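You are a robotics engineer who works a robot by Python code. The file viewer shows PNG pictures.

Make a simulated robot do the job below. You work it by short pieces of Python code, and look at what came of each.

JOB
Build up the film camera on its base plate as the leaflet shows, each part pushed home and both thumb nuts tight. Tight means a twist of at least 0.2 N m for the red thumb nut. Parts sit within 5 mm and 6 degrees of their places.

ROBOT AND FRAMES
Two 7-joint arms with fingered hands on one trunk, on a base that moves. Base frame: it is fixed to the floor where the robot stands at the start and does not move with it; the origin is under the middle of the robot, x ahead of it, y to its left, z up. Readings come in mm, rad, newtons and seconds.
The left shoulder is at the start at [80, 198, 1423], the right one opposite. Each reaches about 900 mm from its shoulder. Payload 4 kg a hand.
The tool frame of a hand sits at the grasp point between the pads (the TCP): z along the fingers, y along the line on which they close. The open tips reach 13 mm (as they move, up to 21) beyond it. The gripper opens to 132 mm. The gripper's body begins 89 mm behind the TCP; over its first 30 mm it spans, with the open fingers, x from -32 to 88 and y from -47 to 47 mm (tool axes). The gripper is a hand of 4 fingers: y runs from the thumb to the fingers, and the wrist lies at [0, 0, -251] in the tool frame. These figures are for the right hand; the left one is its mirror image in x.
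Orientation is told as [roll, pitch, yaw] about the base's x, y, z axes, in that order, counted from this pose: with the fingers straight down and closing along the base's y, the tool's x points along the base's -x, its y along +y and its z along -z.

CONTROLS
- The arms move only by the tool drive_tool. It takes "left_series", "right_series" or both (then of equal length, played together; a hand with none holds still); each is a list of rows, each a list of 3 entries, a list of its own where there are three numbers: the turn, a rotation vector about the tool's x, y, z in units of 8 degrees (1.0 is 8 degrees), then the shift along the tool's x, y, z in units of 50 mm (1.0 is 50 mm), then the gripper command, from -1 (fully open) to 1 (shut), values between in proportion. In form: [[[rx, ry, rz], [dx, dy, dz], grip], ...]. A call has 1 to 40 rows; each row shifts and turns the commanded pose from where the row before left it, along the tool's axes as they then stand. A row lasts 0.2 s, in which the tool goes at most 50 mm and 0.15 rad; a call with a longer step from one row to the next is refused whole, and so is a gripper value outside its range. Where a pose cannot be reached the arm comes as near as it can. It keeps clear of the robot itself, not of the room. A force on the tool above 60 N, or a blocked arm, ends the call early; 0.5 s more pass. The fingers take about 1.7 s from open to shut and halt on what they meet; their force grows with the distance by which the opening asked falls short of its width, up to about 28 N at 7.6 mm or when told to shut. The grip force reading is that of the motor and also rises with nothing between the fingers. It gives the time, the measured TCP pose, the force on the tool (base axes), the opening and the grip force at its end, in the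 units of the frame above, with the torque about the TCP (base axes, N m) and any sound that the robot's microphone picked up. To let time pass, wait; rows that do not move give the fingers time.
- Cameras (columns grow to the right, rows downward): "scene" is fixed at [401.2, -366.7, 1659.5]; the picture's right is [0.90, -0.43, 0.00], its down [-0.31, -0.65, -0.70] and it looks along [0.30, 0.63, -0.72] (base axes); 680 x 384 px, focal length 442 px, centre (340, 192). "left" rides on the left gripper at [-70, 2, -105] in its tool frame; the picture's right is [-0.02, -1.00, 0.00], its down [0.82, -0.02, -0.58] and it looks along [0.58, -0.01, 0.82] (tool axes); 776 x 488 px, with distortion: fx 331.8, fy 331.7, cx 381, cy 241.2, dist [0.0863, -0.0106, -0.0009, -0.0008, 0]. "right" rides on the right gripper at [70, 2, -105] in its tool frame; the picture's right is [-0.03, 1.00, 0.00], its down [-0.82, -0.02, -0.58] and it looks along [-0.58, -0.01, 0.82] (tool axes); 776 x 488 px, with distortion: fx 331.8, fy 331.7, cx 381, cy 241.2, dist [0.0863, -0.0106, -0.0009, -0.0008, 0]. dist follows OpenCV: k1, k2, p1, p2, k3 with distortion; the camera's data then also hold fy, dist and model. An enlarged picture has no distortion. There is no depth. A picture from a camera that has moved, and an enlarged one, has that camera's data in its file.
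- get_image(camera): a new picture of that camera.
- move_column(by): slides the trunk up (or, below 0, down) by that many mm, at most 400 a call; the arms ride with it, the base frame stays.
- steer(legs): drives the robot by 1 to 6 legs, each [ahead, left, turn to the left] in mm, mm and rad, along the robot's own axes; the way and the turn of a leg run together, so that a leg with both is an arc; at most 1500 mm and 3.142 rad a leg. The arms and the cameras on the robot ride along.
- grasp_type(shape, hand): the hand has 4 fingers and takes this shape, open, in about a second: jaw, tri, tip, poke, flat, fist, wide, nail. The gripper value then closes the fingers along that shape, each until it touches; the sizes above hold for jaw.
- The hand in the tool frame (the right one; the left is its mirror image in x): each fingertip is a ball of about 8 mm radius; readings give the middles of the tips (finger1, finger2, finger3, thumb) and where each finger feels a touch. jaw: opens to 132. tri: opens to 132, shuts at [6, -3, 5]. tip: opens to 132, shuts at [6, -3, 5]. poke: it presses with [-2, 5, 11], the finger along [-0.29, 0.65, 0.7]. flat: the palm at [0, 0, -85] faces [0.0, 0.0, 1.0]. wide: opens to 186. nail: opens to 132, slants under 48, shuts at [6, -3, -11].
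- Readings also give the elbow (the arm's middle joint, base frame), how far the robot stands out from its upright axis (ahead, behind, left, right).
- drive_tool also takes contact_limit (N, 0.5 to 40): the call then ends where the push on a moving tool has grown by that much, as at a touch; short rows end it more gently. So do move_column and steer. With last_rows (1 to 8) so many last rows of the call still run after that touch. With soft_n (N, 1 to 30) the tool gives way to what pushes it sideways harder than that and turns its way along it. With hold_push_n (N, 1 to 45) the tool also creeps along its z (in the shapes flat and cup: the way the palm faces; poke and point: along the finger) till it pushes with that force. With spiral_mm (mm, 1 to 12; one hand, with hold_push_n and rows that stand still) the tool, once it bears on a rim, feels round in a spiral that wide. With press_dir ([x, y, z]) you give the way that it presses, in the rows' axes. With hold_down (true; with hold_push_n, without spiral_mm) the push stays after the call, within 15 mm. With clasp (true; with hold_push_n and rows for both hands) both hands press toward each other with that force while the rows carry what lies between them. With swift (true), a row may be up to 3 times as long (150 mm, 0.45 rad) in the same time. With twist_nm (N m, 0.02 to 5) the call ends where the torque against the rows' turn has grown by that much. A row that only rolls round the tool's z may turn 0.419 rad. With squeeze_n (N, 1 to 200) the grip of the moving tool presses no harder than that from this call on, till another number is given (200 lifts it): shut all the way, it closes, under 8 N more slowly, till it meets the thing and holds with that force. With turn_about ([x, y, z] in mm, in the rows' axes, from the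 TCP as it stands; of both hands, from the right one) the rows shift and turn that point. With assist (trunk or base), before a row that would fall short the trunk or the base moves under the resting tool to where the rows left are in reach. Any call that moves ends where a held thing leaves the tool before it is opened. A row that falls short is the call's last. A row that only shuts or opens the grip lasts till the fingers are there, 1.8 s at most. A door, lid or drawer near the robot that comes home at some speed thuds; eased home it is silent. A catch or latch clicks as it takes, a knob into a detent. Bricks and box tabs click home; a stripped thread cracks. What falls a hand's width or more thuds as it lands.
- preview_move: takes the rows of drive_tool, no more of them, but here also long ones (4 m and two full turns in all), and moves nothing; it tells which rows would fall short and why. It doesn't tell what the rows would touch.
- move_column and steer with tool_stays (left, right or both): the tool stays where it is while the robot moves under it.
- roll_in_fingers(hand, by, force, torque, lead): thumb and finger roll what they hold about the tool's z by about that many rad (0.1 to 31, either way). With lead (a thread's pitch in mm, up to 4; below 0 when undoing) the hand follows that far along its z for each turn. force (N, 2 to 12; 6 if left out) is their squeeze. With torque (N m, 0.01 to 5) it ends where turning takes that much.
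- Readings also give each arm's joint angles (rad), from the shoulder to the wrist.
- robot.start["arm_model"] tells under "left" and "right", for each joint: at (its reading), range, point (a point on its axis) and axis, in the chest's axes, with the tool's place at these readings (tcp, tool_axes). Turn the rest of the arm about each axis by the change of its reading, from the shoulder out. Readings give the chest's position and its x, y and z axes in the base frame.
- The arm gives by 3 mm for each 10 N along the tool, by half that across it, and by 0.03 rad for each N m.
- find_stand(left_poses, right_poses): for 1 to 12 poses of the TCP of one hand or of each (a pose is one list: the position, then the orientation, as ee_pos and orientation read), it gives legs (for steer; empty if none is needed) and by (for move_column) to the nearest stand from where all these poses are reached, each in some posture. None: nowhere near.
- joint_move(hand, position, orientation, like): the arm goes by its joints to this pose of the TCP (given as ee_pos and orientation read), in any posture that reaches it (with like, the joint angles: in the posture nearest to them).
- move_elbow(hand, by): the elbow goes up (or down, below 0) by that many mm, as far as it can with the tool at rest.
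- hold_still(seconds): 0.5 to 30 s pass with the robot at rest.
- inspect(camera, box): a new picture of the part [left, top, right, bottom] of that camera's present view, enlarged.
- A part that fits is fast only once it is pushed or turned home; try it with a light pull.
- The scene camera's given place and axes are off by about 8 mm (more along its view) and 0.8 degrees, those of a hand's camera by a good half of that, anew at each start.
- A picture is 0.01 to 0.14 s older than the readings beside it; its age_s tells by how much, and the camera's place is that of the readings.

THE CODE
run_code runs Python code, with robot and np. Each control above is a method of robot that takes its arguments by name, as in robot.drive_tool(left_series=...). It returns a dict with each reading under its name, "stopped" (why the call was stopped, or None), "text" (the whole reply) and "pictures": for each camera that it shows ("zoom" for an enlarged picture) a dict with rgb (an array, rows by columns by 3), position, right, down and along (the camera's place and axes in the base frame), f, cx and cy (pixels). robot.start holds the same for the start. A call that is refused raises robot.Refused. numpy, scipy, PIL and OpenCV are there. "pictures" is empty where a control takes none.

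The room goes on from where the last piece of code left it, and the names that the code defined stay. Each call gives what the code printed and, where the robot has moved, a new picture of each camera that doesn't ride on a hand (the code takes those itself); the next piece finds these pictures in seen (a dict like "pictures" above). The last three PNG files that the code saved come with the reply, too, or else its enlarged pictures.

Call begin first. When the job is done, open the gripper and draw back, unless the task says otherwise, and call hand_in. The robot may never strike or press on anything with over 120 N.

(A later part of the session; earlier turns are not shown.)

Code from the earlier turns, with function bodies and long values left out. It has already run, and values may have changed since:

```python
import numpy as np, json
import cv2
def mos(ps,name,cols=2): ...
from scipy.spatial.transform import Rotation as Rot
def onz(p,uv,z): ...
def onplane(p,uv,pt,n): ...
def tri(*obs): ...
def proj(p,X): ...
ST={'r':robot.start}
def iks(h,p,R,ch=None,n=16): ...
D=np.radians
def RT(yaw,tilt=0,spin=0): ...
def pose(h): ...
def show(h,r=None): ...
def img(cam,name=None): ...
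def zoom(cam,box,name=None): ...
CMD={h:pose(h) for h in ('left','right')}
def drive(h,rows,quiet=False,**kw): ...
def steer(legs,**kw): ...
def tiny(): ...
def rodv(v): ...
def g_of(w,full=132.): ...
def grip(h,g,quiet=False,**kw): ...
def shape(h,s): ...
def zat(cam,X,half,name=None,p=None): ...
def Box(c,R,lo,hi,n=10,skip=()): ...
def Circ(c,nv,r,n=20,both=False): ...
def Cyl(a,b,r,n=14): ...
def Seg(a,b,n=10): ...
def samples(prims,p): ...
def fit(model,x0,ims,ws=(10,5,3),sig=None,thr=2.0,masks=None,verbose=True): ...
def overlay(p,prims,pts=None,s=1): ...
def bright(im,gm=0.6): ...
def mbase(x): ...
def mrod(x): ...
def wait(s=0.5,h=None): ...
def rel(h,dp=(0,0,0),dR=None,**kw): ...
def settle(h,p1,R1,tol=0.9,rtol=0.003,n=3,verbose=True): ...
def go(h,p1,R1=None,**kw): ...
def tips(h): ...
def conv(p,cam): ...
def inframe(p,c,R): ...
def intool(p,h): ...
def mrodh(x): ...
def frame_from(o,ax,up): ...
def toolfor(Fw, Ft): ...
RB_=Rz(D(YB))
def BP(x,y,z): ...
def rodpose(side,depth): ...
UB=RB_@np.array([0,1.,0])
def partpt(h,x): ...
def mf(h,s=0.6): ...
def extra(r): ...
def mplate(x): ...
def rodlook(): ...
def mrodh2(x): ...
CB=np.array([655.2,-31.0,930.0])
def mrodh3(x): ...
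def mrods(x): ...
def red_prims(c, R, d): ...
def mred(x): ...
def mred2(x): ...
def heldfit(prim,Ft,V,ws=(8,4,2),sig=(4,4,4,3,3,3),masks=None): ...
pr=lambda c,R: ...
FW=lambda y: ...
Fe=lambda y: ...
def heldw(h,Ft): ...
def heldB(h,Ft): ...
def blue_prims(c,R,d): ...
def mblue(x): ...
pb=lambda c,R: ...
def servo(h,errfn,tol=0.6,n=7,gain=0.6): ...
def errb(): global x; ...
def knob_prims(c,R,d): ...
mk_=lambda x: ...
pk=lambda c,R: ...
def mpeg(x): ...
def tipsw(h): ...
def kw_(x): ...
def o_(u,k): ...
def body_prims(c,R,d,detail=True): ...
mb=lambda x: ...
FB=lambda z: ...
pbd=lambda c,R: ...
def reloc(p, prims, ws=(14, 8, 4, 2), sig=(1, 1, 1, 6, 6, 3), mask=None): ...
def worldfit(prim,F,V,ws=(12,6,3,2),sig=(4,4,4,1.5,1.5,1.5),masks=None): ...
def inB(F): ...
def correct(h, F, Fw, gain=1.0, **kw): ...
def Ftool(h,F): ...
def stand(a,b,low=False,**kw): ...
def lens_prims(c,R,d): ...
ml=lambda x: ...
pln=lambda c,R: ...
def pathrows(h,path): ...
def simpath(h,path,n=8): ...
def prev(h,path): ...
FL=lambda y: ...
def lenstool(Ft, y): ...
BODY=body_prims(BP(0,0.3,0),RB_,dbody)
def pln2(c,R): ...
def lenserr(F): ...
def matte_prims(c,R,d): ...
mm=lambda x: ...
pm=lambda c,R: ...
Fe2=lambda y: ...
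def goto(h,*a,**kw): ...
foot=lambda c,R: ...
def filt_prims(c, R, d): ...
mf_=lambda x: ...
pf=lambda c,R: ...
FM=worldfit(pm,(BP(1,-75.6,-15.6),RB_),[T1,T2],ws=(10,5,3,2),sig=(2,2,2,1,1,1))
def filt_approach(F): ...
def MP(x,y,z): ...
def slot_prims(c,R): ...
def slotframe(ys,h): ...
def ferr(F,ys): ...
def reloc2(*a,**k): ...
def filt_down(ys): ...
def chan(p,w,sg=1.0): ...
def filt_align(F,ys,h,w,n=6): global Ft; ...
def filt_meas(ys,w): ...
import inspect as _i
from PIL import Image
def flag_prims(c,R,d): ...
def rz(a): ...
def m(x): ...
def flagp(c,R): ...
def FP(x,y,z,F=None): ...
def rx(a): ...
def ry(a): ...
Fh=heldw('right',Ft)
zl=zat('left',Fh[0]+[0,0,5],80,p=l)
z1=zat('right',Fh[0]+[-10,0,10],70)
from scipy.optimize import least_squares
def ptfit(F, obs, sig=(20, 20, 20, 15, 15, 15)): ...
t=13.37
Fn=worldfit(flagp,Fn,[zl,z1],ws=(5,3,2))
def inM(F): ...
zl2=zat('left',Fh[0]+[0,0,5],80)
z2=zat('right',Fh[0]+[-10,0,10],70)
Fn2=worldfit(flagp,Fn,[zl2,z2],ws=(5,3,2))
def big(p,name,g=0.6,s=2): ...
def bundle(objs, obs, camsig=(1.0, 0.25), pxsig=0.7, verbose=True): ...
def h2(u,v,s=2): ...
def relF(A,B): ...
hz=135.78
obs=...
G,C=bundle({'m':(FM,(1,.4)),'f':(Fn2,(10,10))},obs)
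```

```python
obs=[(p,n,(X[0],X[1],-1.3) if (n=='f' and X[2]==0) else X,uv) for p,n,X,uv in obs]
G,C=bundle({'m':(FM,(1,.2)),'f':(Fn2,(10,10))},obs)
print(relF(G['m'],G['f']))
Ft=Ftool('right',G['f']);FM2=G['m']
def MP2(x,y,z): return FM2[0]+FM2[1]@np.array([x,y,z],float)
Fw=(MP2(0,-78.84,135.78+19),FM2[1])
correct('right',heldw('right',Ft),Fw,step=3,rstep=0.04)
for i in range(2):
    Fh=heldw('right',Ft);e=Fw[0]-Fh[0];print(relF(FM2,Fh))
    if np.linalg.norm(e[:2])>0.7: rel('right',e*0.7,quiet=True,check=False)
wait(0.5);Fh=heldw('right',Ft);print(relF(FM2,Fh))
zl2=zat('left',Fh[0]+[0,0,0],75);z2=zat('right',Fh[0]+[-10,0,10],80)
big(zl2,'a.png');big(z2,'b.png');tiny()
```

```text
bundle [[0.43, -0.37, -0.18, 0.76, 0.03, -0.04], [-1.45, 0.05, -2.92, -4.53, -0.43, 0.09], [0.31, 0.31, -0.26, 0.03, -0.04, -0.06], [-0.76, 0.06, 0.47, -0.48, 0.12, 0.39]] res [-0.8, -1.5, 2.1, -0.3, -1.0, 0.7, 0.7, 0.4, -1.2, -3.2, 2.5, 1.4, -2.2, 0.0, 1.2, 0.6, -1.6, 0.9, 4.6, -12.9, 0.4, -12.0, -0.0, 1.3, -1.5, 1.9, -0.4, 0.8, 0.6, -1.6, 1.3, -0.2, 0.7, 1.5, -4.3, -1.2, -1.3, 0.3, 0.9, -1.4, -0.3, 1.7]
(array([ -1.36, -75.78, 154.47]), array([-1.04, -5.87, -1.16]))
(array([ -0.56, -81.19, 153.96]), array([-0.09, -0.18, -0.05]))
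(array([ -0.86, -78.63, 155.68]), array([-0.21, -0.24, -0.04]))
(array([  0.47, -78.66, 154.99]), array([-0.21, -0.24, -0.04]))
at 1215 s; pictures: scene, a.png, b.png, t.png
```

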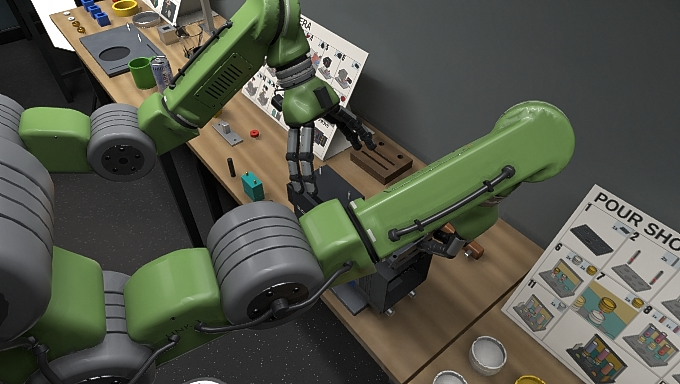

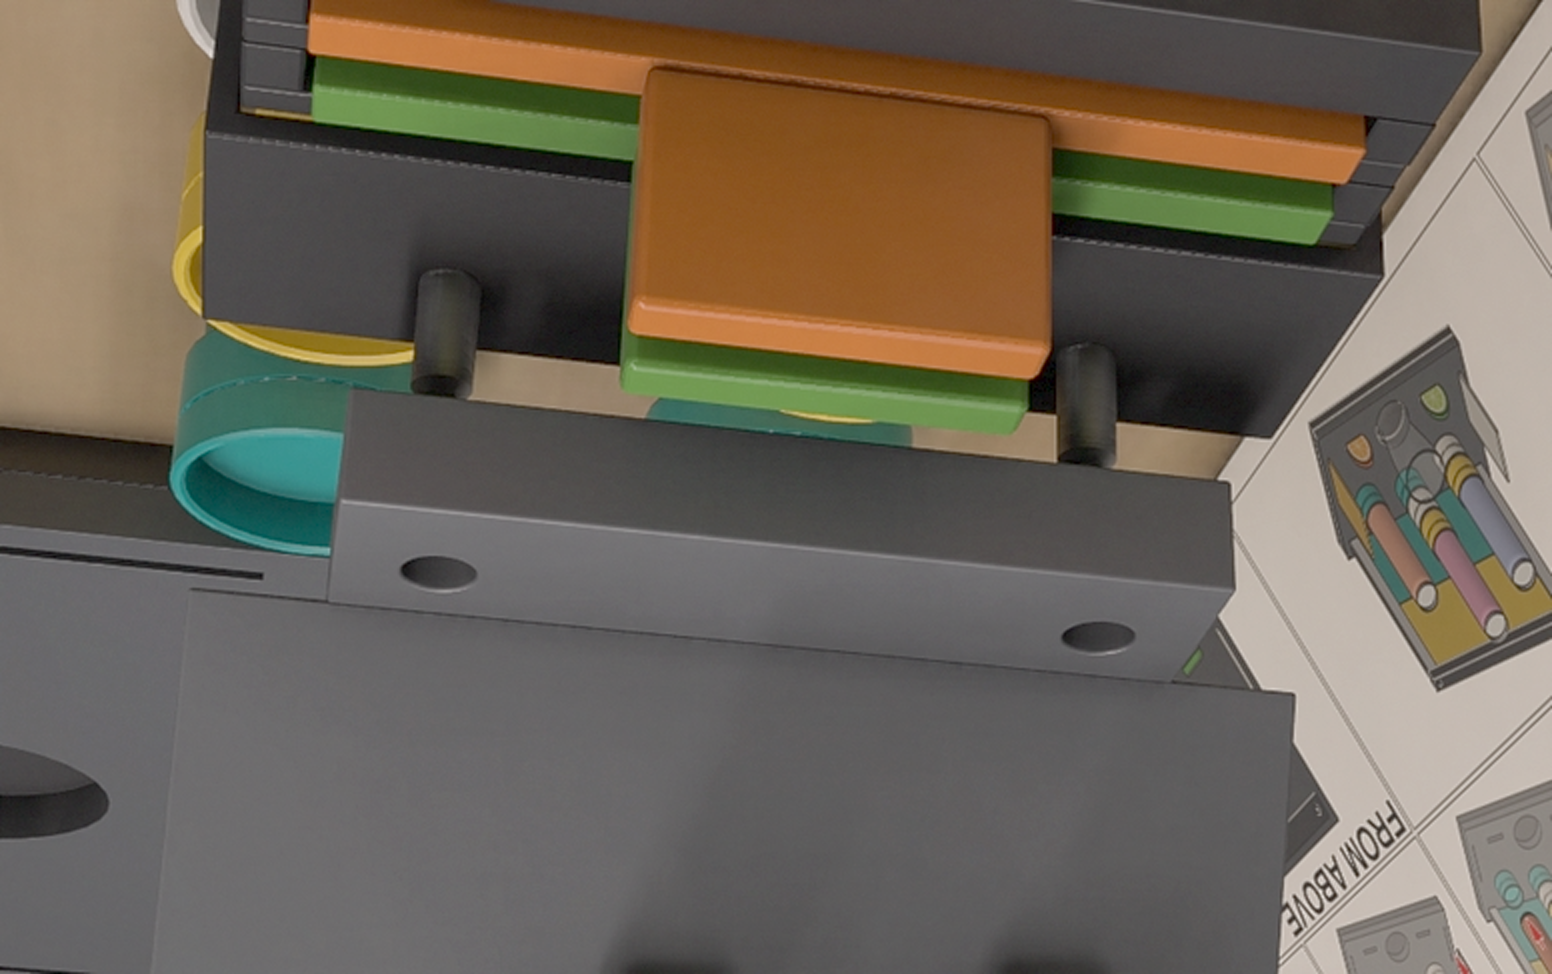

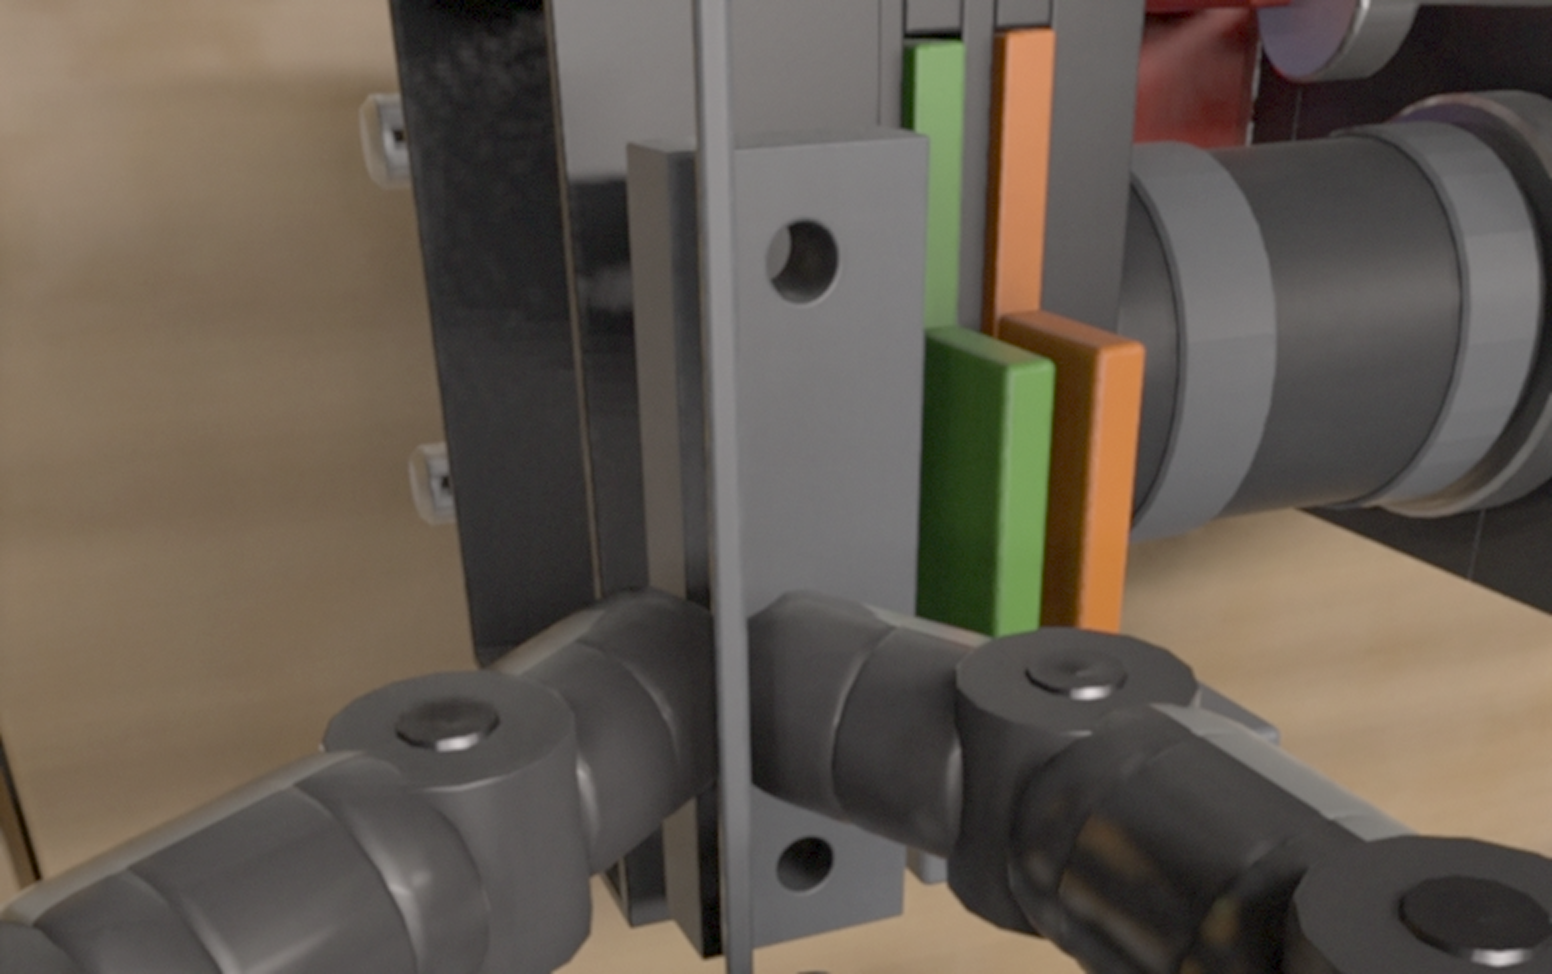

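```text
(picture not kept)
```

```python
b0=1.4
obs=[(zl2,'m',(-56,-56.16,hz),h2(207,132)),(zl2,'m',(56,-56.16,hz),h2(1383,275)),(zl2,'m',(-56,-91.82,hz),h2(204,319)),(zl2,'m',(56,-91.82,hz),h2(1272,437)),(zl2,'m',(-31.79,-78.84,hz+12),h2(441,388)),(zl2,'m',(-31.79,-78.84,hz),h2(449,281)),(zl2,'m',(31.79,-78.84,hz),h2(1086,355)),
(zl2,'f',(-31.74,0,t),h2(438,573)),(zl2,'f',(31.74,0,t),h2(1098,637)),(zl2,'f',(-41.6,12.8,b0),h2(349,391)),(zl2,'f',(41.6,12.8,b0),h2(1231,482)),(zl2,'f',(-41.6,12.8,t),h2(341,498)),(zl2,'f',(41.6,12.8,t),h2(1234,591)),
(z2,'f',(-31.74,0,t),h2(803,261)),(z2,'f',(31.74,0,t),h2(805,864)),(z2,'f',(-41.6,12.8,t),h2(928,137)),(z2,'f',(-41.6,-12.8,t),h2(666,152)),(z2,'f',(-41.6,-12.8,b0),h2(628,143)),(z2,'f',(41.6,-12.8,t),h2(704,956)),(z2,'f',(41.6,12.8,t),h2(901,913)),(z2,'m',(56,-91.82,hz),h2(631,925))]
G,C=bundle({'m':(FM,(1,.2)),'f':(Fh,(5,5))},obs)
print(relF(G['m'],G['f']))
mos([overlay(C[0],flagp(*G['f'])+pm(*G['m'])),overlay(C[1],flagp(*G['f'])+pm(*G['m']))],'a.png')
```

```text
bundle [[0.02, -0.31, -0.15, 0.58, -0.04, 0.13], [0.25, 0.66, -0.82, -1.21, 0.4, -0.15], [0.76, 0.61, -0.29, -0.02, 0.06, -0.13], [-0.8, -0.31, 0.49, -0.33, 0.01, 0.23]] res [-2.2, -1.9, 1.6, -1.5, -2.0, -0.4, 0.3, 0.6, 0.9, 1.4, 1.5, 0.8, -2.0, 0.0, 1.3, 0.2, -1.0, 0.6, 1.9, -3.2, -1.2, -1.1, 0.5, 1.6, -0.5, 0.7, -0.4, 0.5, 0.1, -2.0, 0.6, -0.3, 0.6, 0.6, -0.9, -0.3, -0.5, 0.4, 1.5, -0.6, -0.7, 1.0]
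(array([  1.09, -78.55, 153.9 ]), array([-1.24,  0.24, -0.37]))
at 1215 s; pictures: a.png
```

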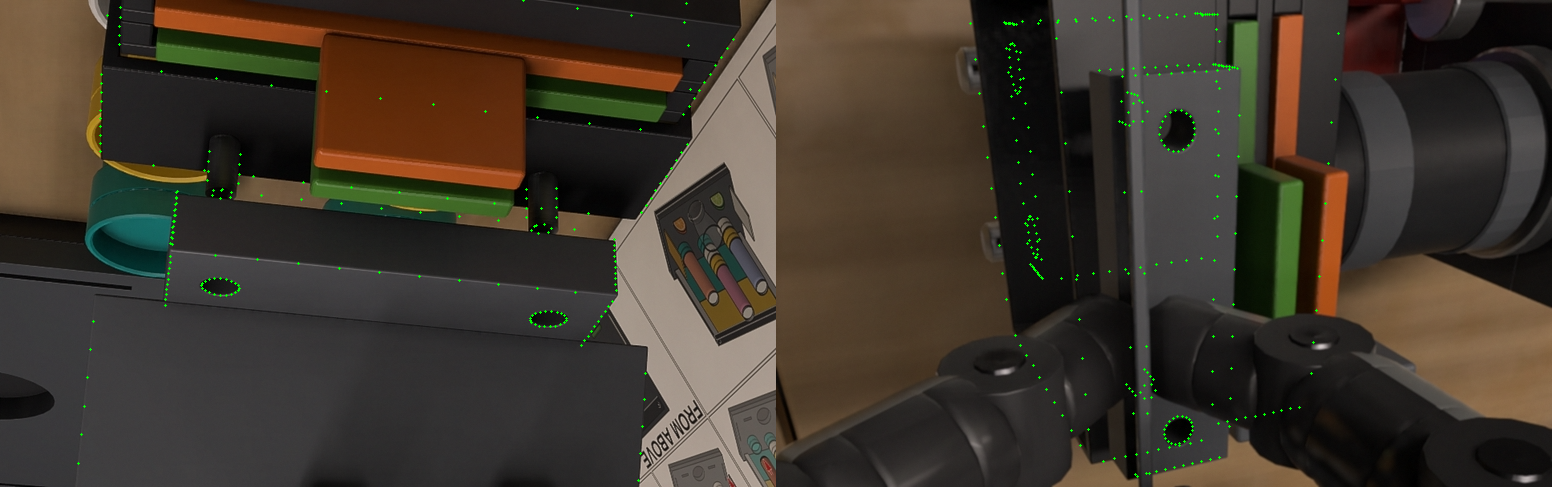

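```python
Ft=Ftool('right',G['f']);FM2=G['m']
r=rel('right',[-0.9,-0.3,-5],step=2,contact_limit=3);print(relF(FM2,heldw('right',Ft)))
r=rel('right',[0,0,-17],step=1.5,contact_limit=3);wait(0.5);print(relF(FM2,heldw('right',Ft)),mf('right'))
zl2=zat('left',Fh[0]+[0,0,0],75);z2=zat('right',Fh[0]+[-10,0,10],80)
mos([bright(zl2['rgb']),bright(z2['rgb'])],'a.png');tiny()
```

```text
R t 1216.2 p [ 668.7 -211.4 1117.9] z[-0.067, 0.344, -0.937] y[-0.011, 0.938, 0.345] F [-0.7 -0.2 -0.4] M [-0.01 -0.03  0.  ] op 0.0 gf 14.3 q [0.27 0.13 1.4  0.35 2.33 2.72 0.24] el [ 391. -217. 1299.] 
(array([ -0.85, -79.72, 148.2 ]), array([-1.24,  0.24, -0.37]))
R t 1219.4 p [ 669.5 -210.5 1105.6] z[-0.067, 0.344, -0.937] y[-0.011, 0.938, 0.345] F [-0.3  0.3 -0.7] M [ 0.01 -0.    0.03] op 0.0 gf 13.8 q [0.27 0.12 1.35 0.4  2.35 2.69 0.26] el [ 391. -216. 1285.] STOP stopped in row 12 (right hand): the force on the tool changed by as much as was asked; the commanded pose now lies on the row's line, as far along as the tool got
(array([  1.56, -79.64, 135.61]), array([-1.24,  0.24, -0.37])) [ 0.02  0.2  -0.55]
at 1221 s; pictures: scene, a.png, t.png
```

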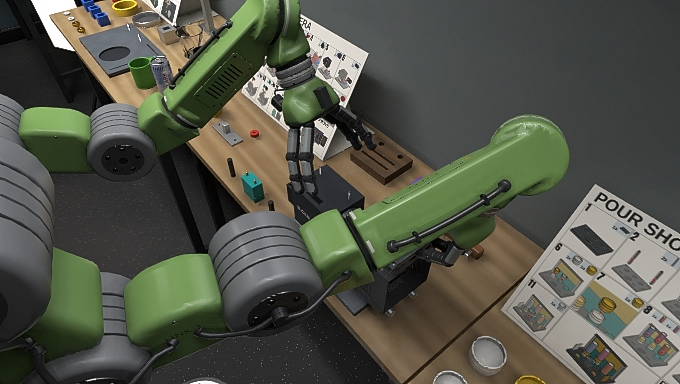

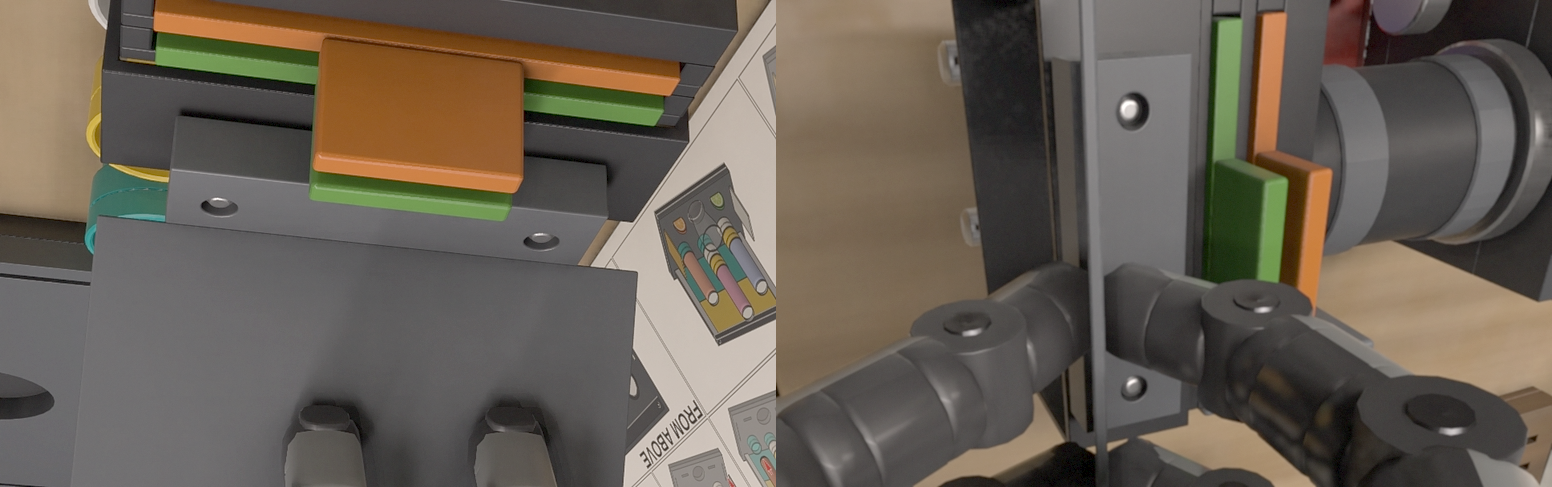

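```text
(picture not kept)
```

```python
r=rel('right',[0,0,-5],step=1,contact_limit=5);print(relF(FM2,heldw('right',Ft)),mf('right'))
if mf('right')[2]>1.5: rel('right',[0,0,1],quiet=True)
drive('right',[[[0,0,0],[0,0,0],float(g_of(w))] for w in (6,14,26)]);wait(.5)
p,R=CMD['right'];goto('right',p-R[:,2]*45,step=8);wait(.5)
zl2=zat('left',Fh[0]+[0,0,0],75);z2=zat('right',Fh[0]+[-10,0,-10],80)
mos([bright(zl2['rgb']),bright(z2['rgb'])],'a.png');tiny()
```

```text
R t 1222.3 p [ 669.9 -212.5 1103.5] z[-0.067, 0.344, -0.937] y[-0.011, 0.938, 0.345] F [-0.3 -1.4  0.4] M [-0.01 -0.02 -0.01] op 0.0 gf 13.4 q [0.27 0.12 1.35 0.4  2.35 2.69 0.26] el [ 391. -215. 1287.] STOP stopped in row 5 (right hand): the force on the tool changed by as much as was asked; the commanded pose now lies on the row's line, as far along as the tool got
(array([  0.32, -80.87, 133.81]), array([-1.24,  0.24, -0.37])) [-0.03 -0.25 -0.31]
R t 1225.4 p [ 669.6 -211.8 1104.9] z[-0.066, 0.345, -0.936] y[-0.009, 0.938, 0.346] F [ 0.1 -0.9  0.3] M [ 0.    0.02 -0.02] op 26.0 gf 0.1 q [0.27 0.12 1.35 0.4  2.35 2.7  0.26] el [ 393. -217. 1286.] 
R t 1228.1 p [ 673.1 -225.5 1146.3] z[-0.067, 0.345, -0.936] y[-0.011, 0.938, 0.346] F [ 1.1 -0.1  0. ] M [-0.01  0.03 -0.02] op 26.1 gf 0.0 q [0.3  0.22 1.44 0.24 2.27 2.79 0.16] el [ 398. -224. 1318.]
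at 1229 s; pictures: scene, a.png, t.png
```

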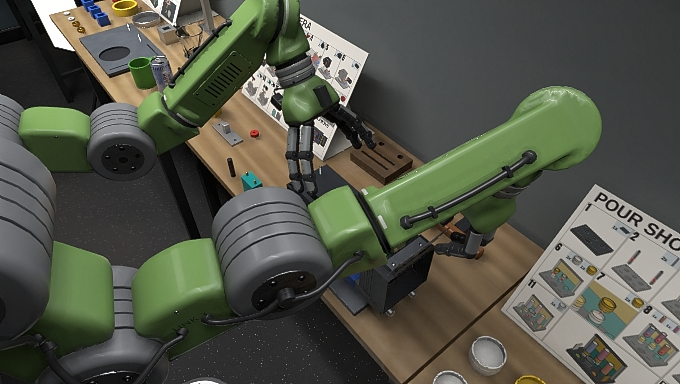

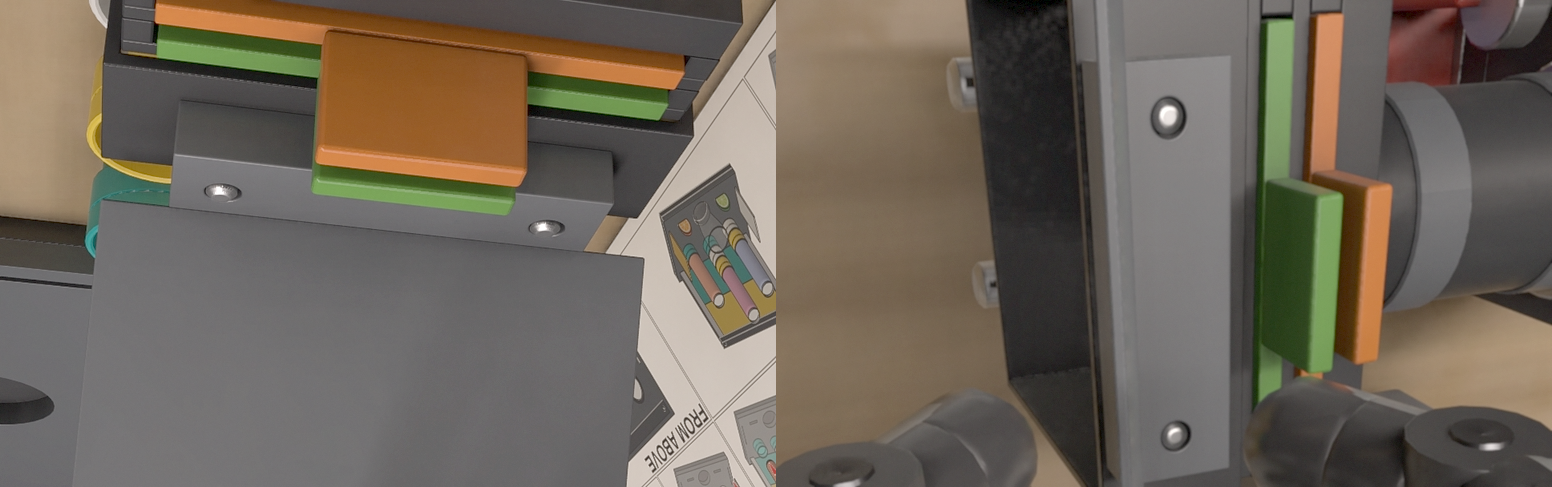

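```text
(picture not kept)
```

```python
goto('right',[720,-260,1190],RT(0,20,0),step=20,quiet=True);show('right')
goto('left',[660,130,1160],RT(-80,5,180),quiet=True);wait(0.8)
L1=img('left');P1=zat('left',BP(0,120,90),110,p=L1)
goto('left',[690,30,1150],RT(-50,-15,180),quiet=True);wait(0.8);show('left')
L2=img('left');P2=zat('left',BP(0,120,90),110,p=L2)
mos([bright(P1['rgb']),bright(P2['rgb']),L1,L2],'a.png');tiny()
```

```text
R t 1230.1 p [ 721.2 -258.1 1191.6] z[0.347, 0.004, -0.938] y[-0.007, 1.0, 0.002] F [-1.   0.6  0.4] M [-0.02 -0.03 -0.01] op 26.1 gf 0.1 q [ 0.22 -0.01  1.4   0.84  2.31  2.41  0.47] el [ 378. -203. 1272.] 
L t 1234.7 p [ 688.6   29.1 1149.1] z[-0.166, 0.195, -0.967] y[-0.765, -0.644, 0.002] F [ 0.4  0.3 -0.5] M [ 0.01  0.04 -0.01] op 131.6 gf 0.1 q [-0.45  0.72  0.99  0.1   1.1  -2.77 -0.83] el [ 449.  114. 1356.]
at 1235 s; pictures: scene, a.png, t.png
```

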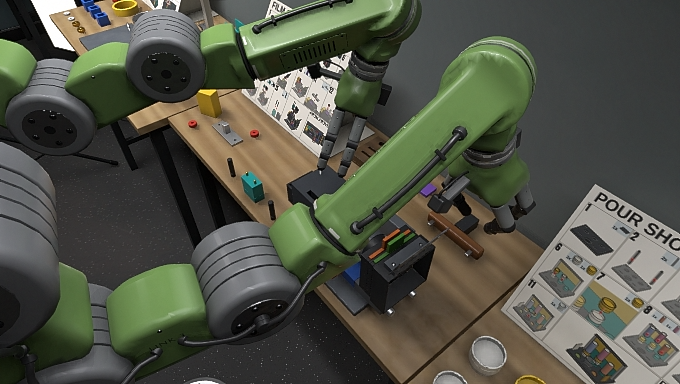

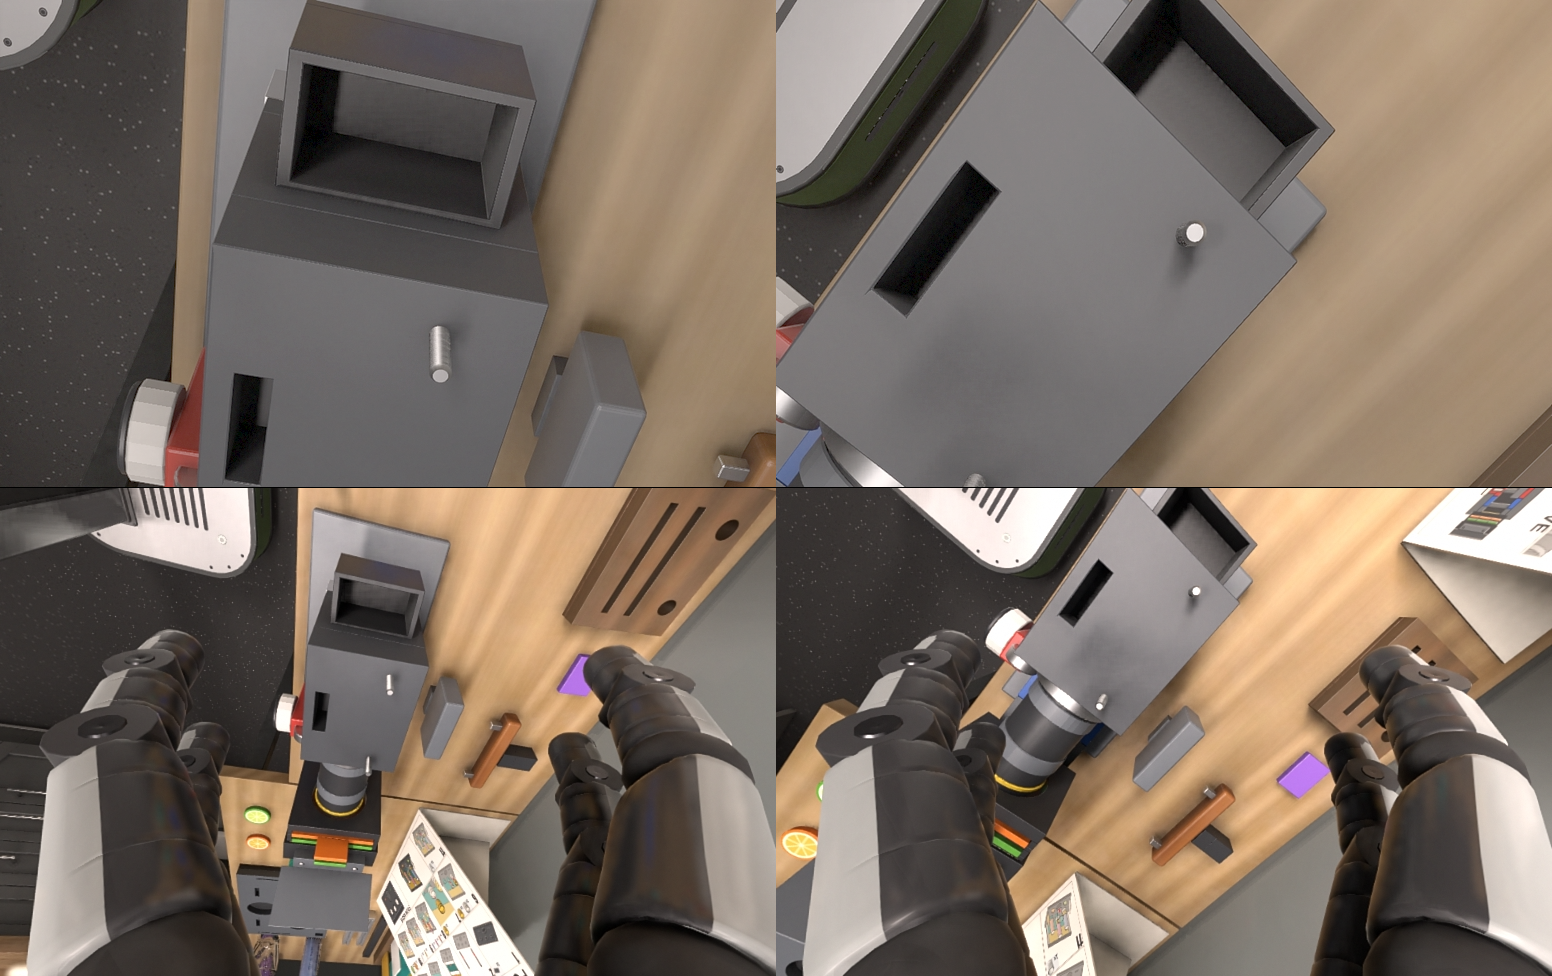

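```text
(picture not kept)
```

```python
for P in (P1,P2): print(reloc2(P,BODY,ws=(12,6,3,2)))
def toB(X): return RB_.T@(np.array(X)-CB)
a,e=tri((P1,(535,100)),(P2,(559,130)));print(toB(a),e);zr=a[2]
a,e=tri((P1,(521,106)),(P2,(541,129)));print(toB(a),e)
for uv in [(289,51),(535,100),(499,228),(276,184),(303,63),(521,106),(490,219),(291,181)]: print(toB(onz(P1,uv,zr)))
a,e=tri((P1,(340,68)),(P2,(402,37)));print('floor',toB(a),e)
for uv in [(335,133),(481,162)]: print(toB(onz(P1,uv,a[2])))
mos([overlay(P1,BODY),overlay(P2,BODY)],'a.png')
```

```text
[ 0.09  1.28  0.27 -3.62 -0.42 -0.96]
[0.45 0.19 1.02 3.54 0.5  2.21]
[ 33.6  158.45  69.4 ] [0.19, 0.19]
[ 30.06 155.58  67.81] [0.31, 0.31]
[-33.93 157.45  69.4 ]
[ 33.41 158.43  69.4 ]
[ 33.45 120.22  69.4 ]
[-33.49 120.32  69.4 ]
[-29.92 155.19  69.4 ]
[ 30.1  156.11  69.4 ]
[ 30.09 122.45  69.4 ]
[-29.32 122.1   69.4 ]
floor [-19.84 149.33  47.86] [0.67, 0.67]
[-19.19 130.3   47.86]
[ 26.36 130.57  47.86]
at 1235 s; pictures: a.png
```

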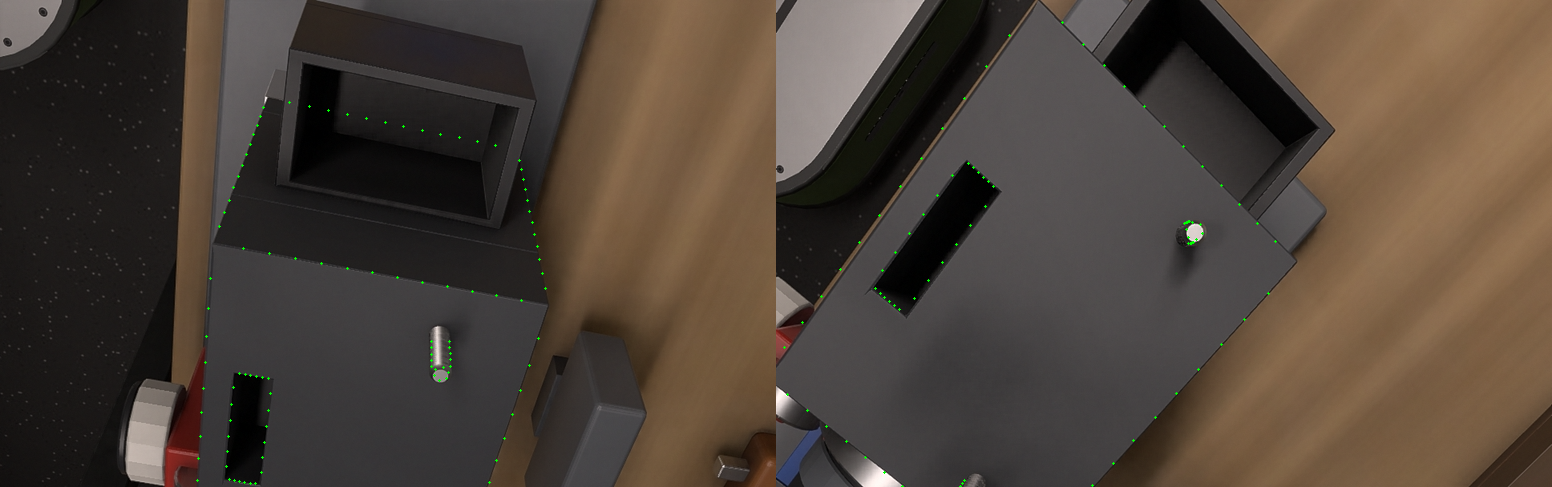

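```python
for uv in [(335,133),(481,162)]: print(toB(onplane(P1,uv,BP(0,122.3,0),UB)))
goto('left',[640,150,1210],RT(-60,25,180),quiet=True);show('left')
sc=img('scene');
for uv in [(208,278),(236,278),(150,168)]: print(onz(sc,uv,0))
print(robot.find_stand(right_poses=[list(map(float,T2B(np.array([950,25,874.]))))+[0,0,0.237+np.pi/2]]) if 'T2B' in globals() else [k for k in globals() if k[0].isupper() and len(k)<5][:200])
z=zoom('scene',[100,100,440,292]);
mos([sc,z],'a.png');tiny()
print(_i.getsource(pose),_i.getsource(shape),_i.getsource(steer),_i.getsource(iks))
```

```text
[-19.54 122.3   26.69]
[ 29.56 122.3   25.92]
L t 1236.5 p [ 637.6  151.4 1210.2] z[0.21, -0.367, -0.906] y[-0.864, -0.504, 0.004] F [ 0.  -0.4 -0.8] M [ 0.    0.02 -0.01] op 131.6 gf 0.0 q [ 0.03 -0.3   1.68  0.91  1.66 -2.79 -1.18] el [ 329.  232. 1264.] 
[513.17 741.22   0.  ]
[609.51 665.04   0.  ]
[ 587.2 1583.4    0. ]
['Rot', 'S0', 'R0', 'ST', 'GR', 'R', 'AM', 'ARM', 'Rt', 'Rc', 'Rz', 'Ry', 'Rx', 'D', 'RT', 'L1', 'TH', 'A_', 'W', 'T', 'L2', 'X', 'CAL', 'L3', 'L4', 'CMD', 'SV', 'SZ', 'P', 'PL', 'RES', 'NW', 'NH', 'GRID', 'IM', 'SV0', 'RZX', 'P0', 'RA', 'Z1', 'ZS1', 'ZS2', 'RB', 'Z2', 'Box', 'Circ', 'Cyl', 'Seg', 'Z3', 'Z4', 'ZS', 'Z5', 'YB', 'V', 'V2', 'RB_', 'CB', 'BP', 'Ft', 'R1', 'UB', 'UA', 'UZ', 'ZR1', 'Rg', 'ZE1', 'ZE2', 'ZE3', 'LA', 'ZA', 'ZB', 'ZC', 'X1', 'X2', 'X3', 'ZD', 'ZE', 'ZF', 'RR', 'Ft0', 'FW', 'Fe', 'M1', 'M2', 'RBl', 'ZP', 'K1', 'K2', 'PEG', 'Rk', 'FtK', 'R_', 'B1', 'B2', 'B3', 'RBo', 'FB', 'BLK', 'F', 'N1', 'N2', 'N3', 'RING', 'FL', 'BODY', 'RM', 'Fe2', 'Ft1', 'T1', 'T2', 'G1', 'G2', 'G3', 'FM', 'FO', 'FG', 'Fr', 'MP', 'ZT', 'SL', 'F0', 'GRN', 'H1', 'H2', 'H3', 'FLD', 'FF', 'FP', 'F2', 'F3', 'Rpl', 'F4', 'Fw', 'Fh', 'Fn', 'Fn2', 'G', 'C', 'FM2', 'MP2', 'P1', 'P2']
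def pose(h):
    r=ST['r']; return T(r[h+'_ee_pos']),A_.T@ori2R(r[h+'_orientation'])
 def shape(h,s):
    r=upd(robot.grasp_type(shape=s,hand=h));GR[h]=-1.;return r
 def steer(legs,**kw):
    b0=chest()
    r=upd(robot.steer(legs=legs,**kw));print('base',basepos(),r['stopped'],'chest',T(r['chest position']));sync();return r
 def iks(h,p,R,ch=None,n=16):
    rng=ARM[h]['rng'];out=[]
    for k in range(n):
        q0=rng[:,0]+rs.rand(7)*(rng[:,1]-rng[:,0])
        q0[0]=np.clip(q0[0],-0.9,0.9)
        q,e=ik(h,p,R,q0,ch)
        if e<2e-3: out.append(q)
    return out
at 1237 s; pictures: scene, a.png, t.png
```

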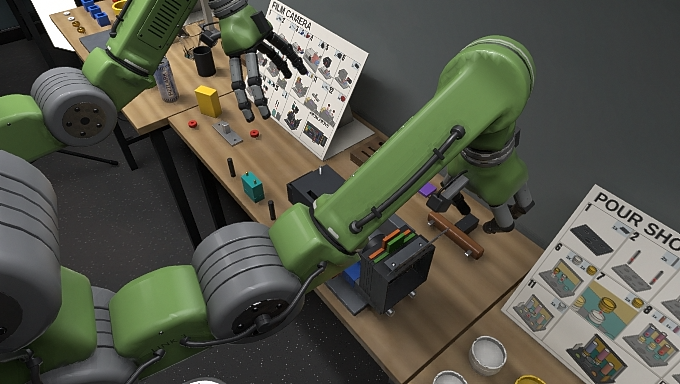

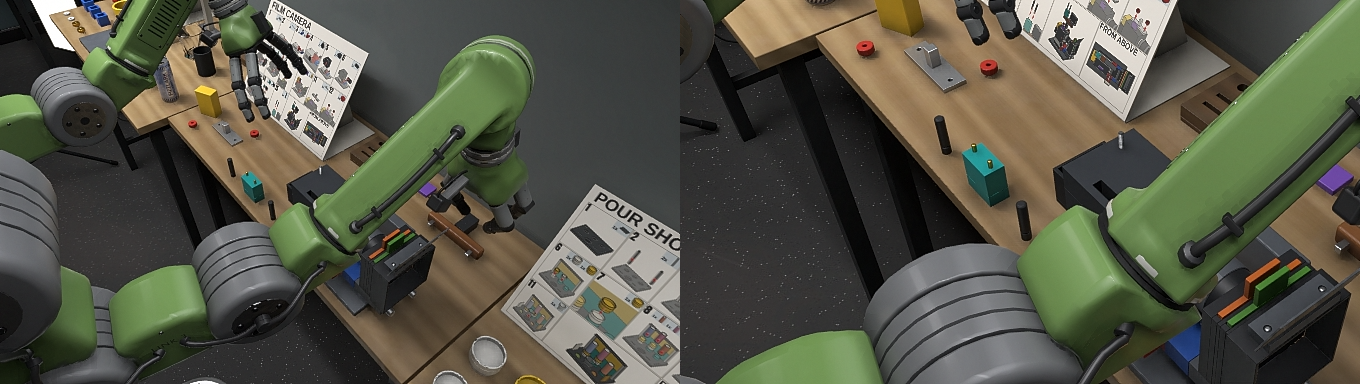

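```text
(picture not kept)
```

```python
shape('right','nail');ims=[]
for w in (60,48,36,10):
    r=grip('right',g_of(w),quiet=True);wait(0.5);print(w,ST['r']['right_opening'],ST['r']['right_fingertips'])
    ims.append(zoom('right',[230,120,530,308]))
mos(ims,'a.png');tiny()
```

```text
60 59.3 [[18.1, 38.0, -2.8], [-18.1, 37.6, -2.9], [-18.1, -38.1, -2.6], [18.2, -37.5, -2.5]]
48 48.6 [[17.6, 31.5, -11.2], [-18.1, 32.1, -10.8], [-17.9, -31.3, -10.3], [18.0, -31.5, -11.5]]
36 35.3 [[18.2, 26.6, -11.4], [-17.3, 26.2, -11.1], [-18.1, -25.9, -11.5], [17.9, -25.2, -10.4]]
10 9.6 [[18.2, 12.7, -10.5], [-18.6, 13.6, -10.4], [-19.0, -12.8, -11.7], [17.1, -13.2, -10.2]]
at 1246 s; pictures: scene, a.png, t.png
```

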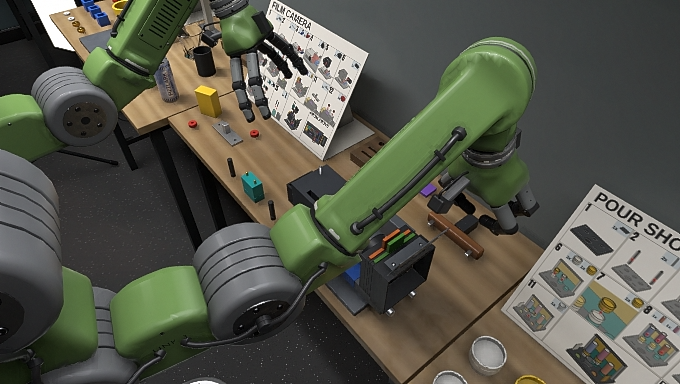

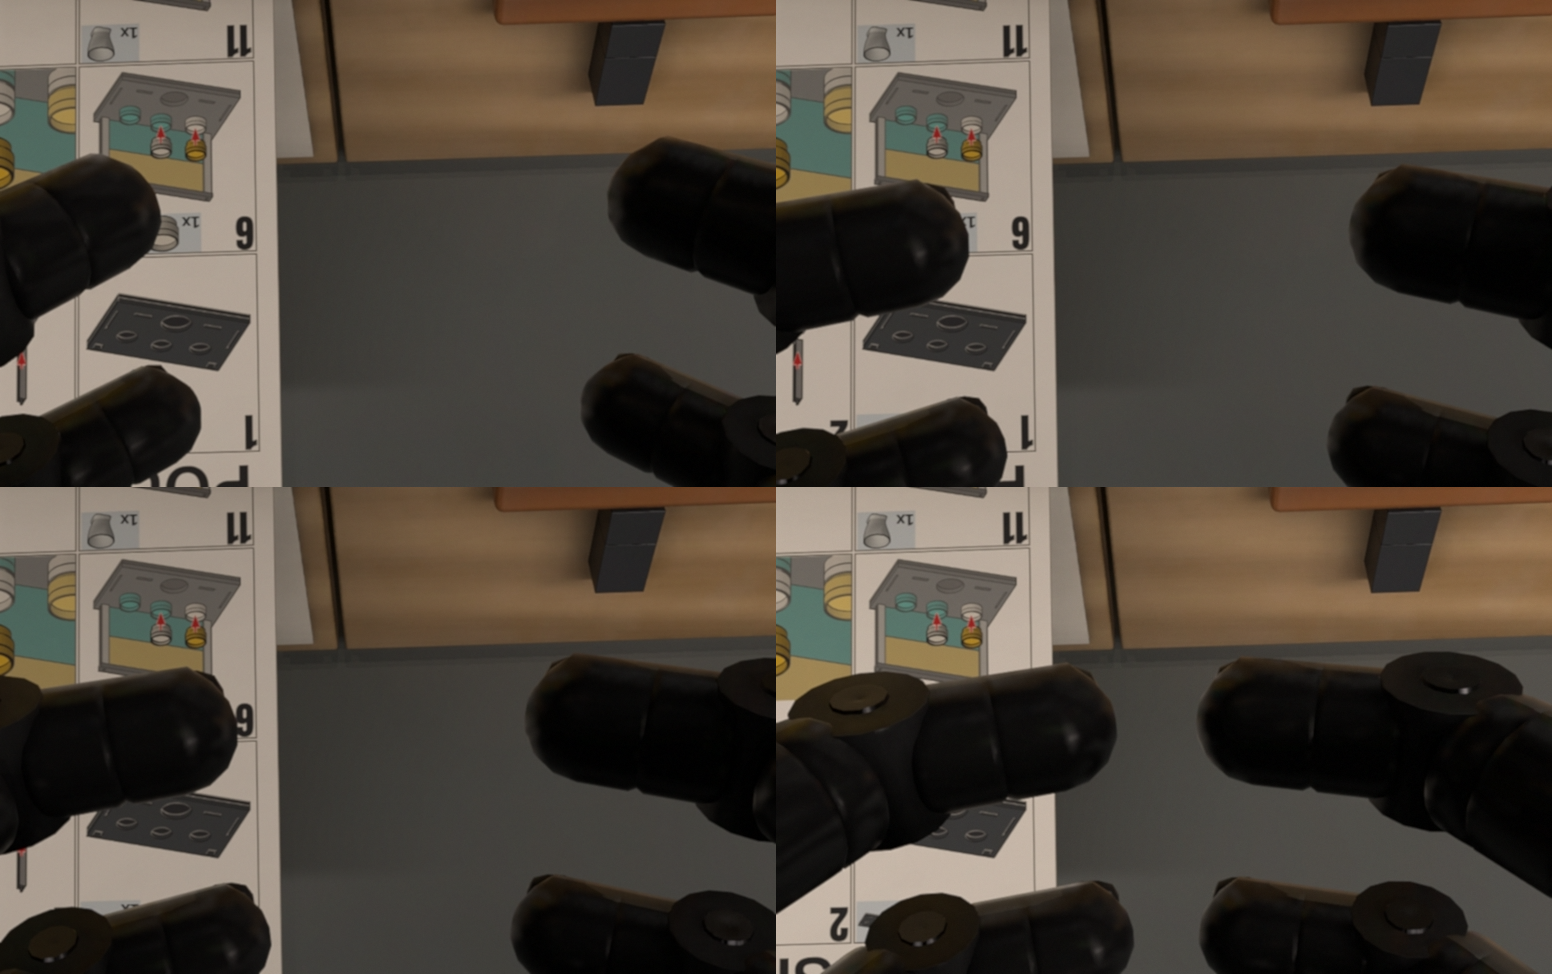

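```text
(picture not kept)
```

```python
grip('right',g_of(48),quiet=True)
goto('right',[680,-230,1190],RT(0,25,0),quiet=True)
goto('left',[600,170,1220],quiet=True)
stand(320,170);show('right');show('left')
prev('right',[([900,0,1080],RT(0,15,0)),([920,15,1000],RT(-45,5,0)),([945,20,960],RT(-90)),([950,20,866],RT(-90))])
prev('right',[([900,0,1080],RT(0,15,0)),([920,15,1000],RT(45,5,0)),([945,40,960],RT(90)),([950,40,866],RT(90))])
tiny()
```

```text
Traceback (most recent call last):
  File "code162", line 3, in <module>
    goto('left',[600,170,1220],quiet=True)
    ~~~~^^^^^^^^^^^^^^^^^^^^^^^^^^^^^^^^^^
  File "code106", line 3, in goto
    r=_goto(h,*a,**kw)
  File "code15", line 27, in goto
    raise RuntimeError(pv['text'].split('\n')[0])
RuntimeError: left hand would fall short: row 1, 2 (row 1: joint 3, 6 at its end (1 is at the shoulder); short by 16.0 mm and 0.0 rad; no clear posture reaches the last pose from here; it does with the base 0.0 mm ahead and 100.0 to the left; it does with the tool turned by [0.157, -0.175, 0.105] rad about the base axes; with assist the robot looks for a place from which the rows are in reach)
at 1248 s; pictures: scene
```

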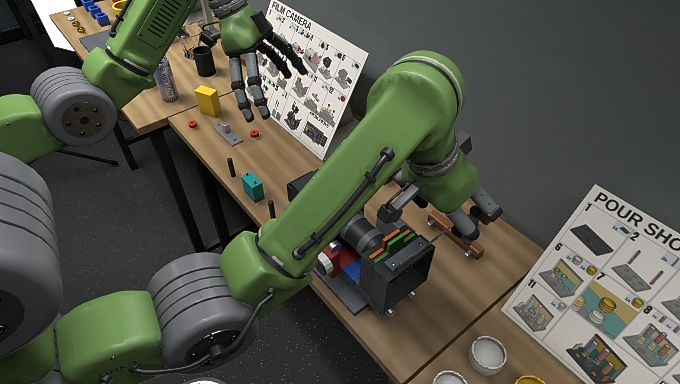

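```python
stand(320,170);show('right');show('left')
prev('right',[([900,0,1080],RT(0,15,0)),([920,15,1000],RT(-45,5,0)),([945,20,960],RT(-90)),([950,20,866],RT(-90))])
prev('right',[([900,0,1080],RT(0,15,0)),([920,15,1000],RT(45,5,0)),([945,40,960],RT(90)),([950,40,866],RT(90))])
tiny()
```

```text
base [323.66 163.68   0.27] None chest [ 326.42  164.46 1418.2 ]
R t 1250.5 p [ 878.6  -97.  1189.5] z[0.418, -0.003, -0.909] y[-0.001, 1.0, -0.004] F [-0.5  0.5 -0.4] M [-0.04 -0.02  0.03] op 48.3 gf 0.0 q [ 0.18 -0.29  1.52  1.1   2.28  2.44  0.5 ] el [ 524.  -54. 1235.] 
L t 1250.5 p [ 833.7  283.4 1209.9] z[0.209, -0.369, -0.906] y[-0.863, -0.505, 0.006] F [ 0.4 -0.1 -0.6] M [ 0.02 -0.05  0.  ] op 131.6 gf 0.1 q [ 0.03 -0.3   1.69  0.91  1.66 -2.79 -1.17] el [ 524.  365. 1265.] 
  sim [ 900.    0. 1080.] [-0.07 -0.12  1.22  0.98  2.29  2.28  0.81] el [ 551.  -22. 1207.] err 0.000
  sim [ 920.   15. 1000.] [-0.12  0.22  0.82  0.81  2.26  2.26  1.65] el [ 604.   -8. 1201.] err 0.000
  sim [945.  20. 960.] [-0.09  0.48  0.48  0.76  2.41  2.13  2.51] el [ 639.  -10. 1202.] err 0.000
  sim [950.  20. 866.] [-0.09  0.66  0.16  0.6   2.62  1.71  2.72] el [ 655.   -9. 1197.] err 0.000
14 every row is in reach
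  sim [ 900.    0. 1080.] [-0.07 -0.12  1.22  0.98  2.29  2.28  0.81] el [ 551.  -22. 1207.] err 0.000
  sim [ 920.   15. 1000.] [-0.06  0.15  1.02  0.61  2.46  2.13  0.13] el [ 599.  -21. 1220.] err 0.000
  sim [945.  40. 960.] [-0.13  0.42  0.81  0.36  2.51  1.94 -0.49] el [ 642.   -1. 1242.] err 0.001
  sim [950.  40. 866.] [-0.13  0.64  0.38  0.32  2.67  1.59 -0.34] el [ 665.    2. 1225.] err 0.000
14 every row is in reach
at 1251 s; pictures: scene, t.png
```

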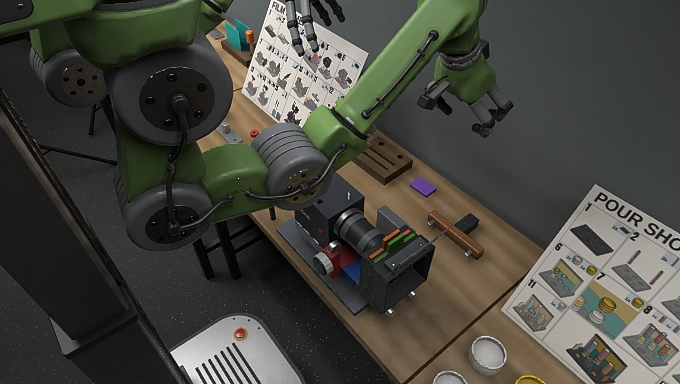

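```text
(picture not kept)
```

```python
shape('right','jaw')
goto('right',[900,0,1080],RT(0,15,0),quiet=True)
go('right',[890,20,960],RT(0,10,0));wait(0.6)
r1=img('right');C1=zat('right',[950,25,865],70,p=r1)
goto('right',[900,-20,960],RT(60,10,0));wait(0.8)
r2=img('right');C2=zat('right',[950,25,865],70,p=r2)
mos([C1,C2,r1,r2],'a.png');tiny()
```

```text
R t 1256.1 p [890.5  18.  960.7] z[0.174, -0.003, -0.985] y[0.004, 1.0, -0.002] F [0.3 0.3 0.5] M [ 0.02 -0.01 -0.01] op 131.5 gf 0.0 q [-0.12 -0.05  0.9   0.98  2.44  2.03  1.01] el [ 542.  -17. 1168.] 
R t 1259.0 p [897.8 -22.4 961.5] z[0.084, 0.152, -0.985] y[-0.869, 0.495, 0.002] F [-0.8 -0.4  0.1] M [0. 0. 0.] op 131.5 gf 0.0 q [ 0.06  0.03  0.95  0.77  2.61  2.06 -0.21] el [ 567.  -47. 1192.]
at 1260 s; pictures: scene, a.png, t.png
```

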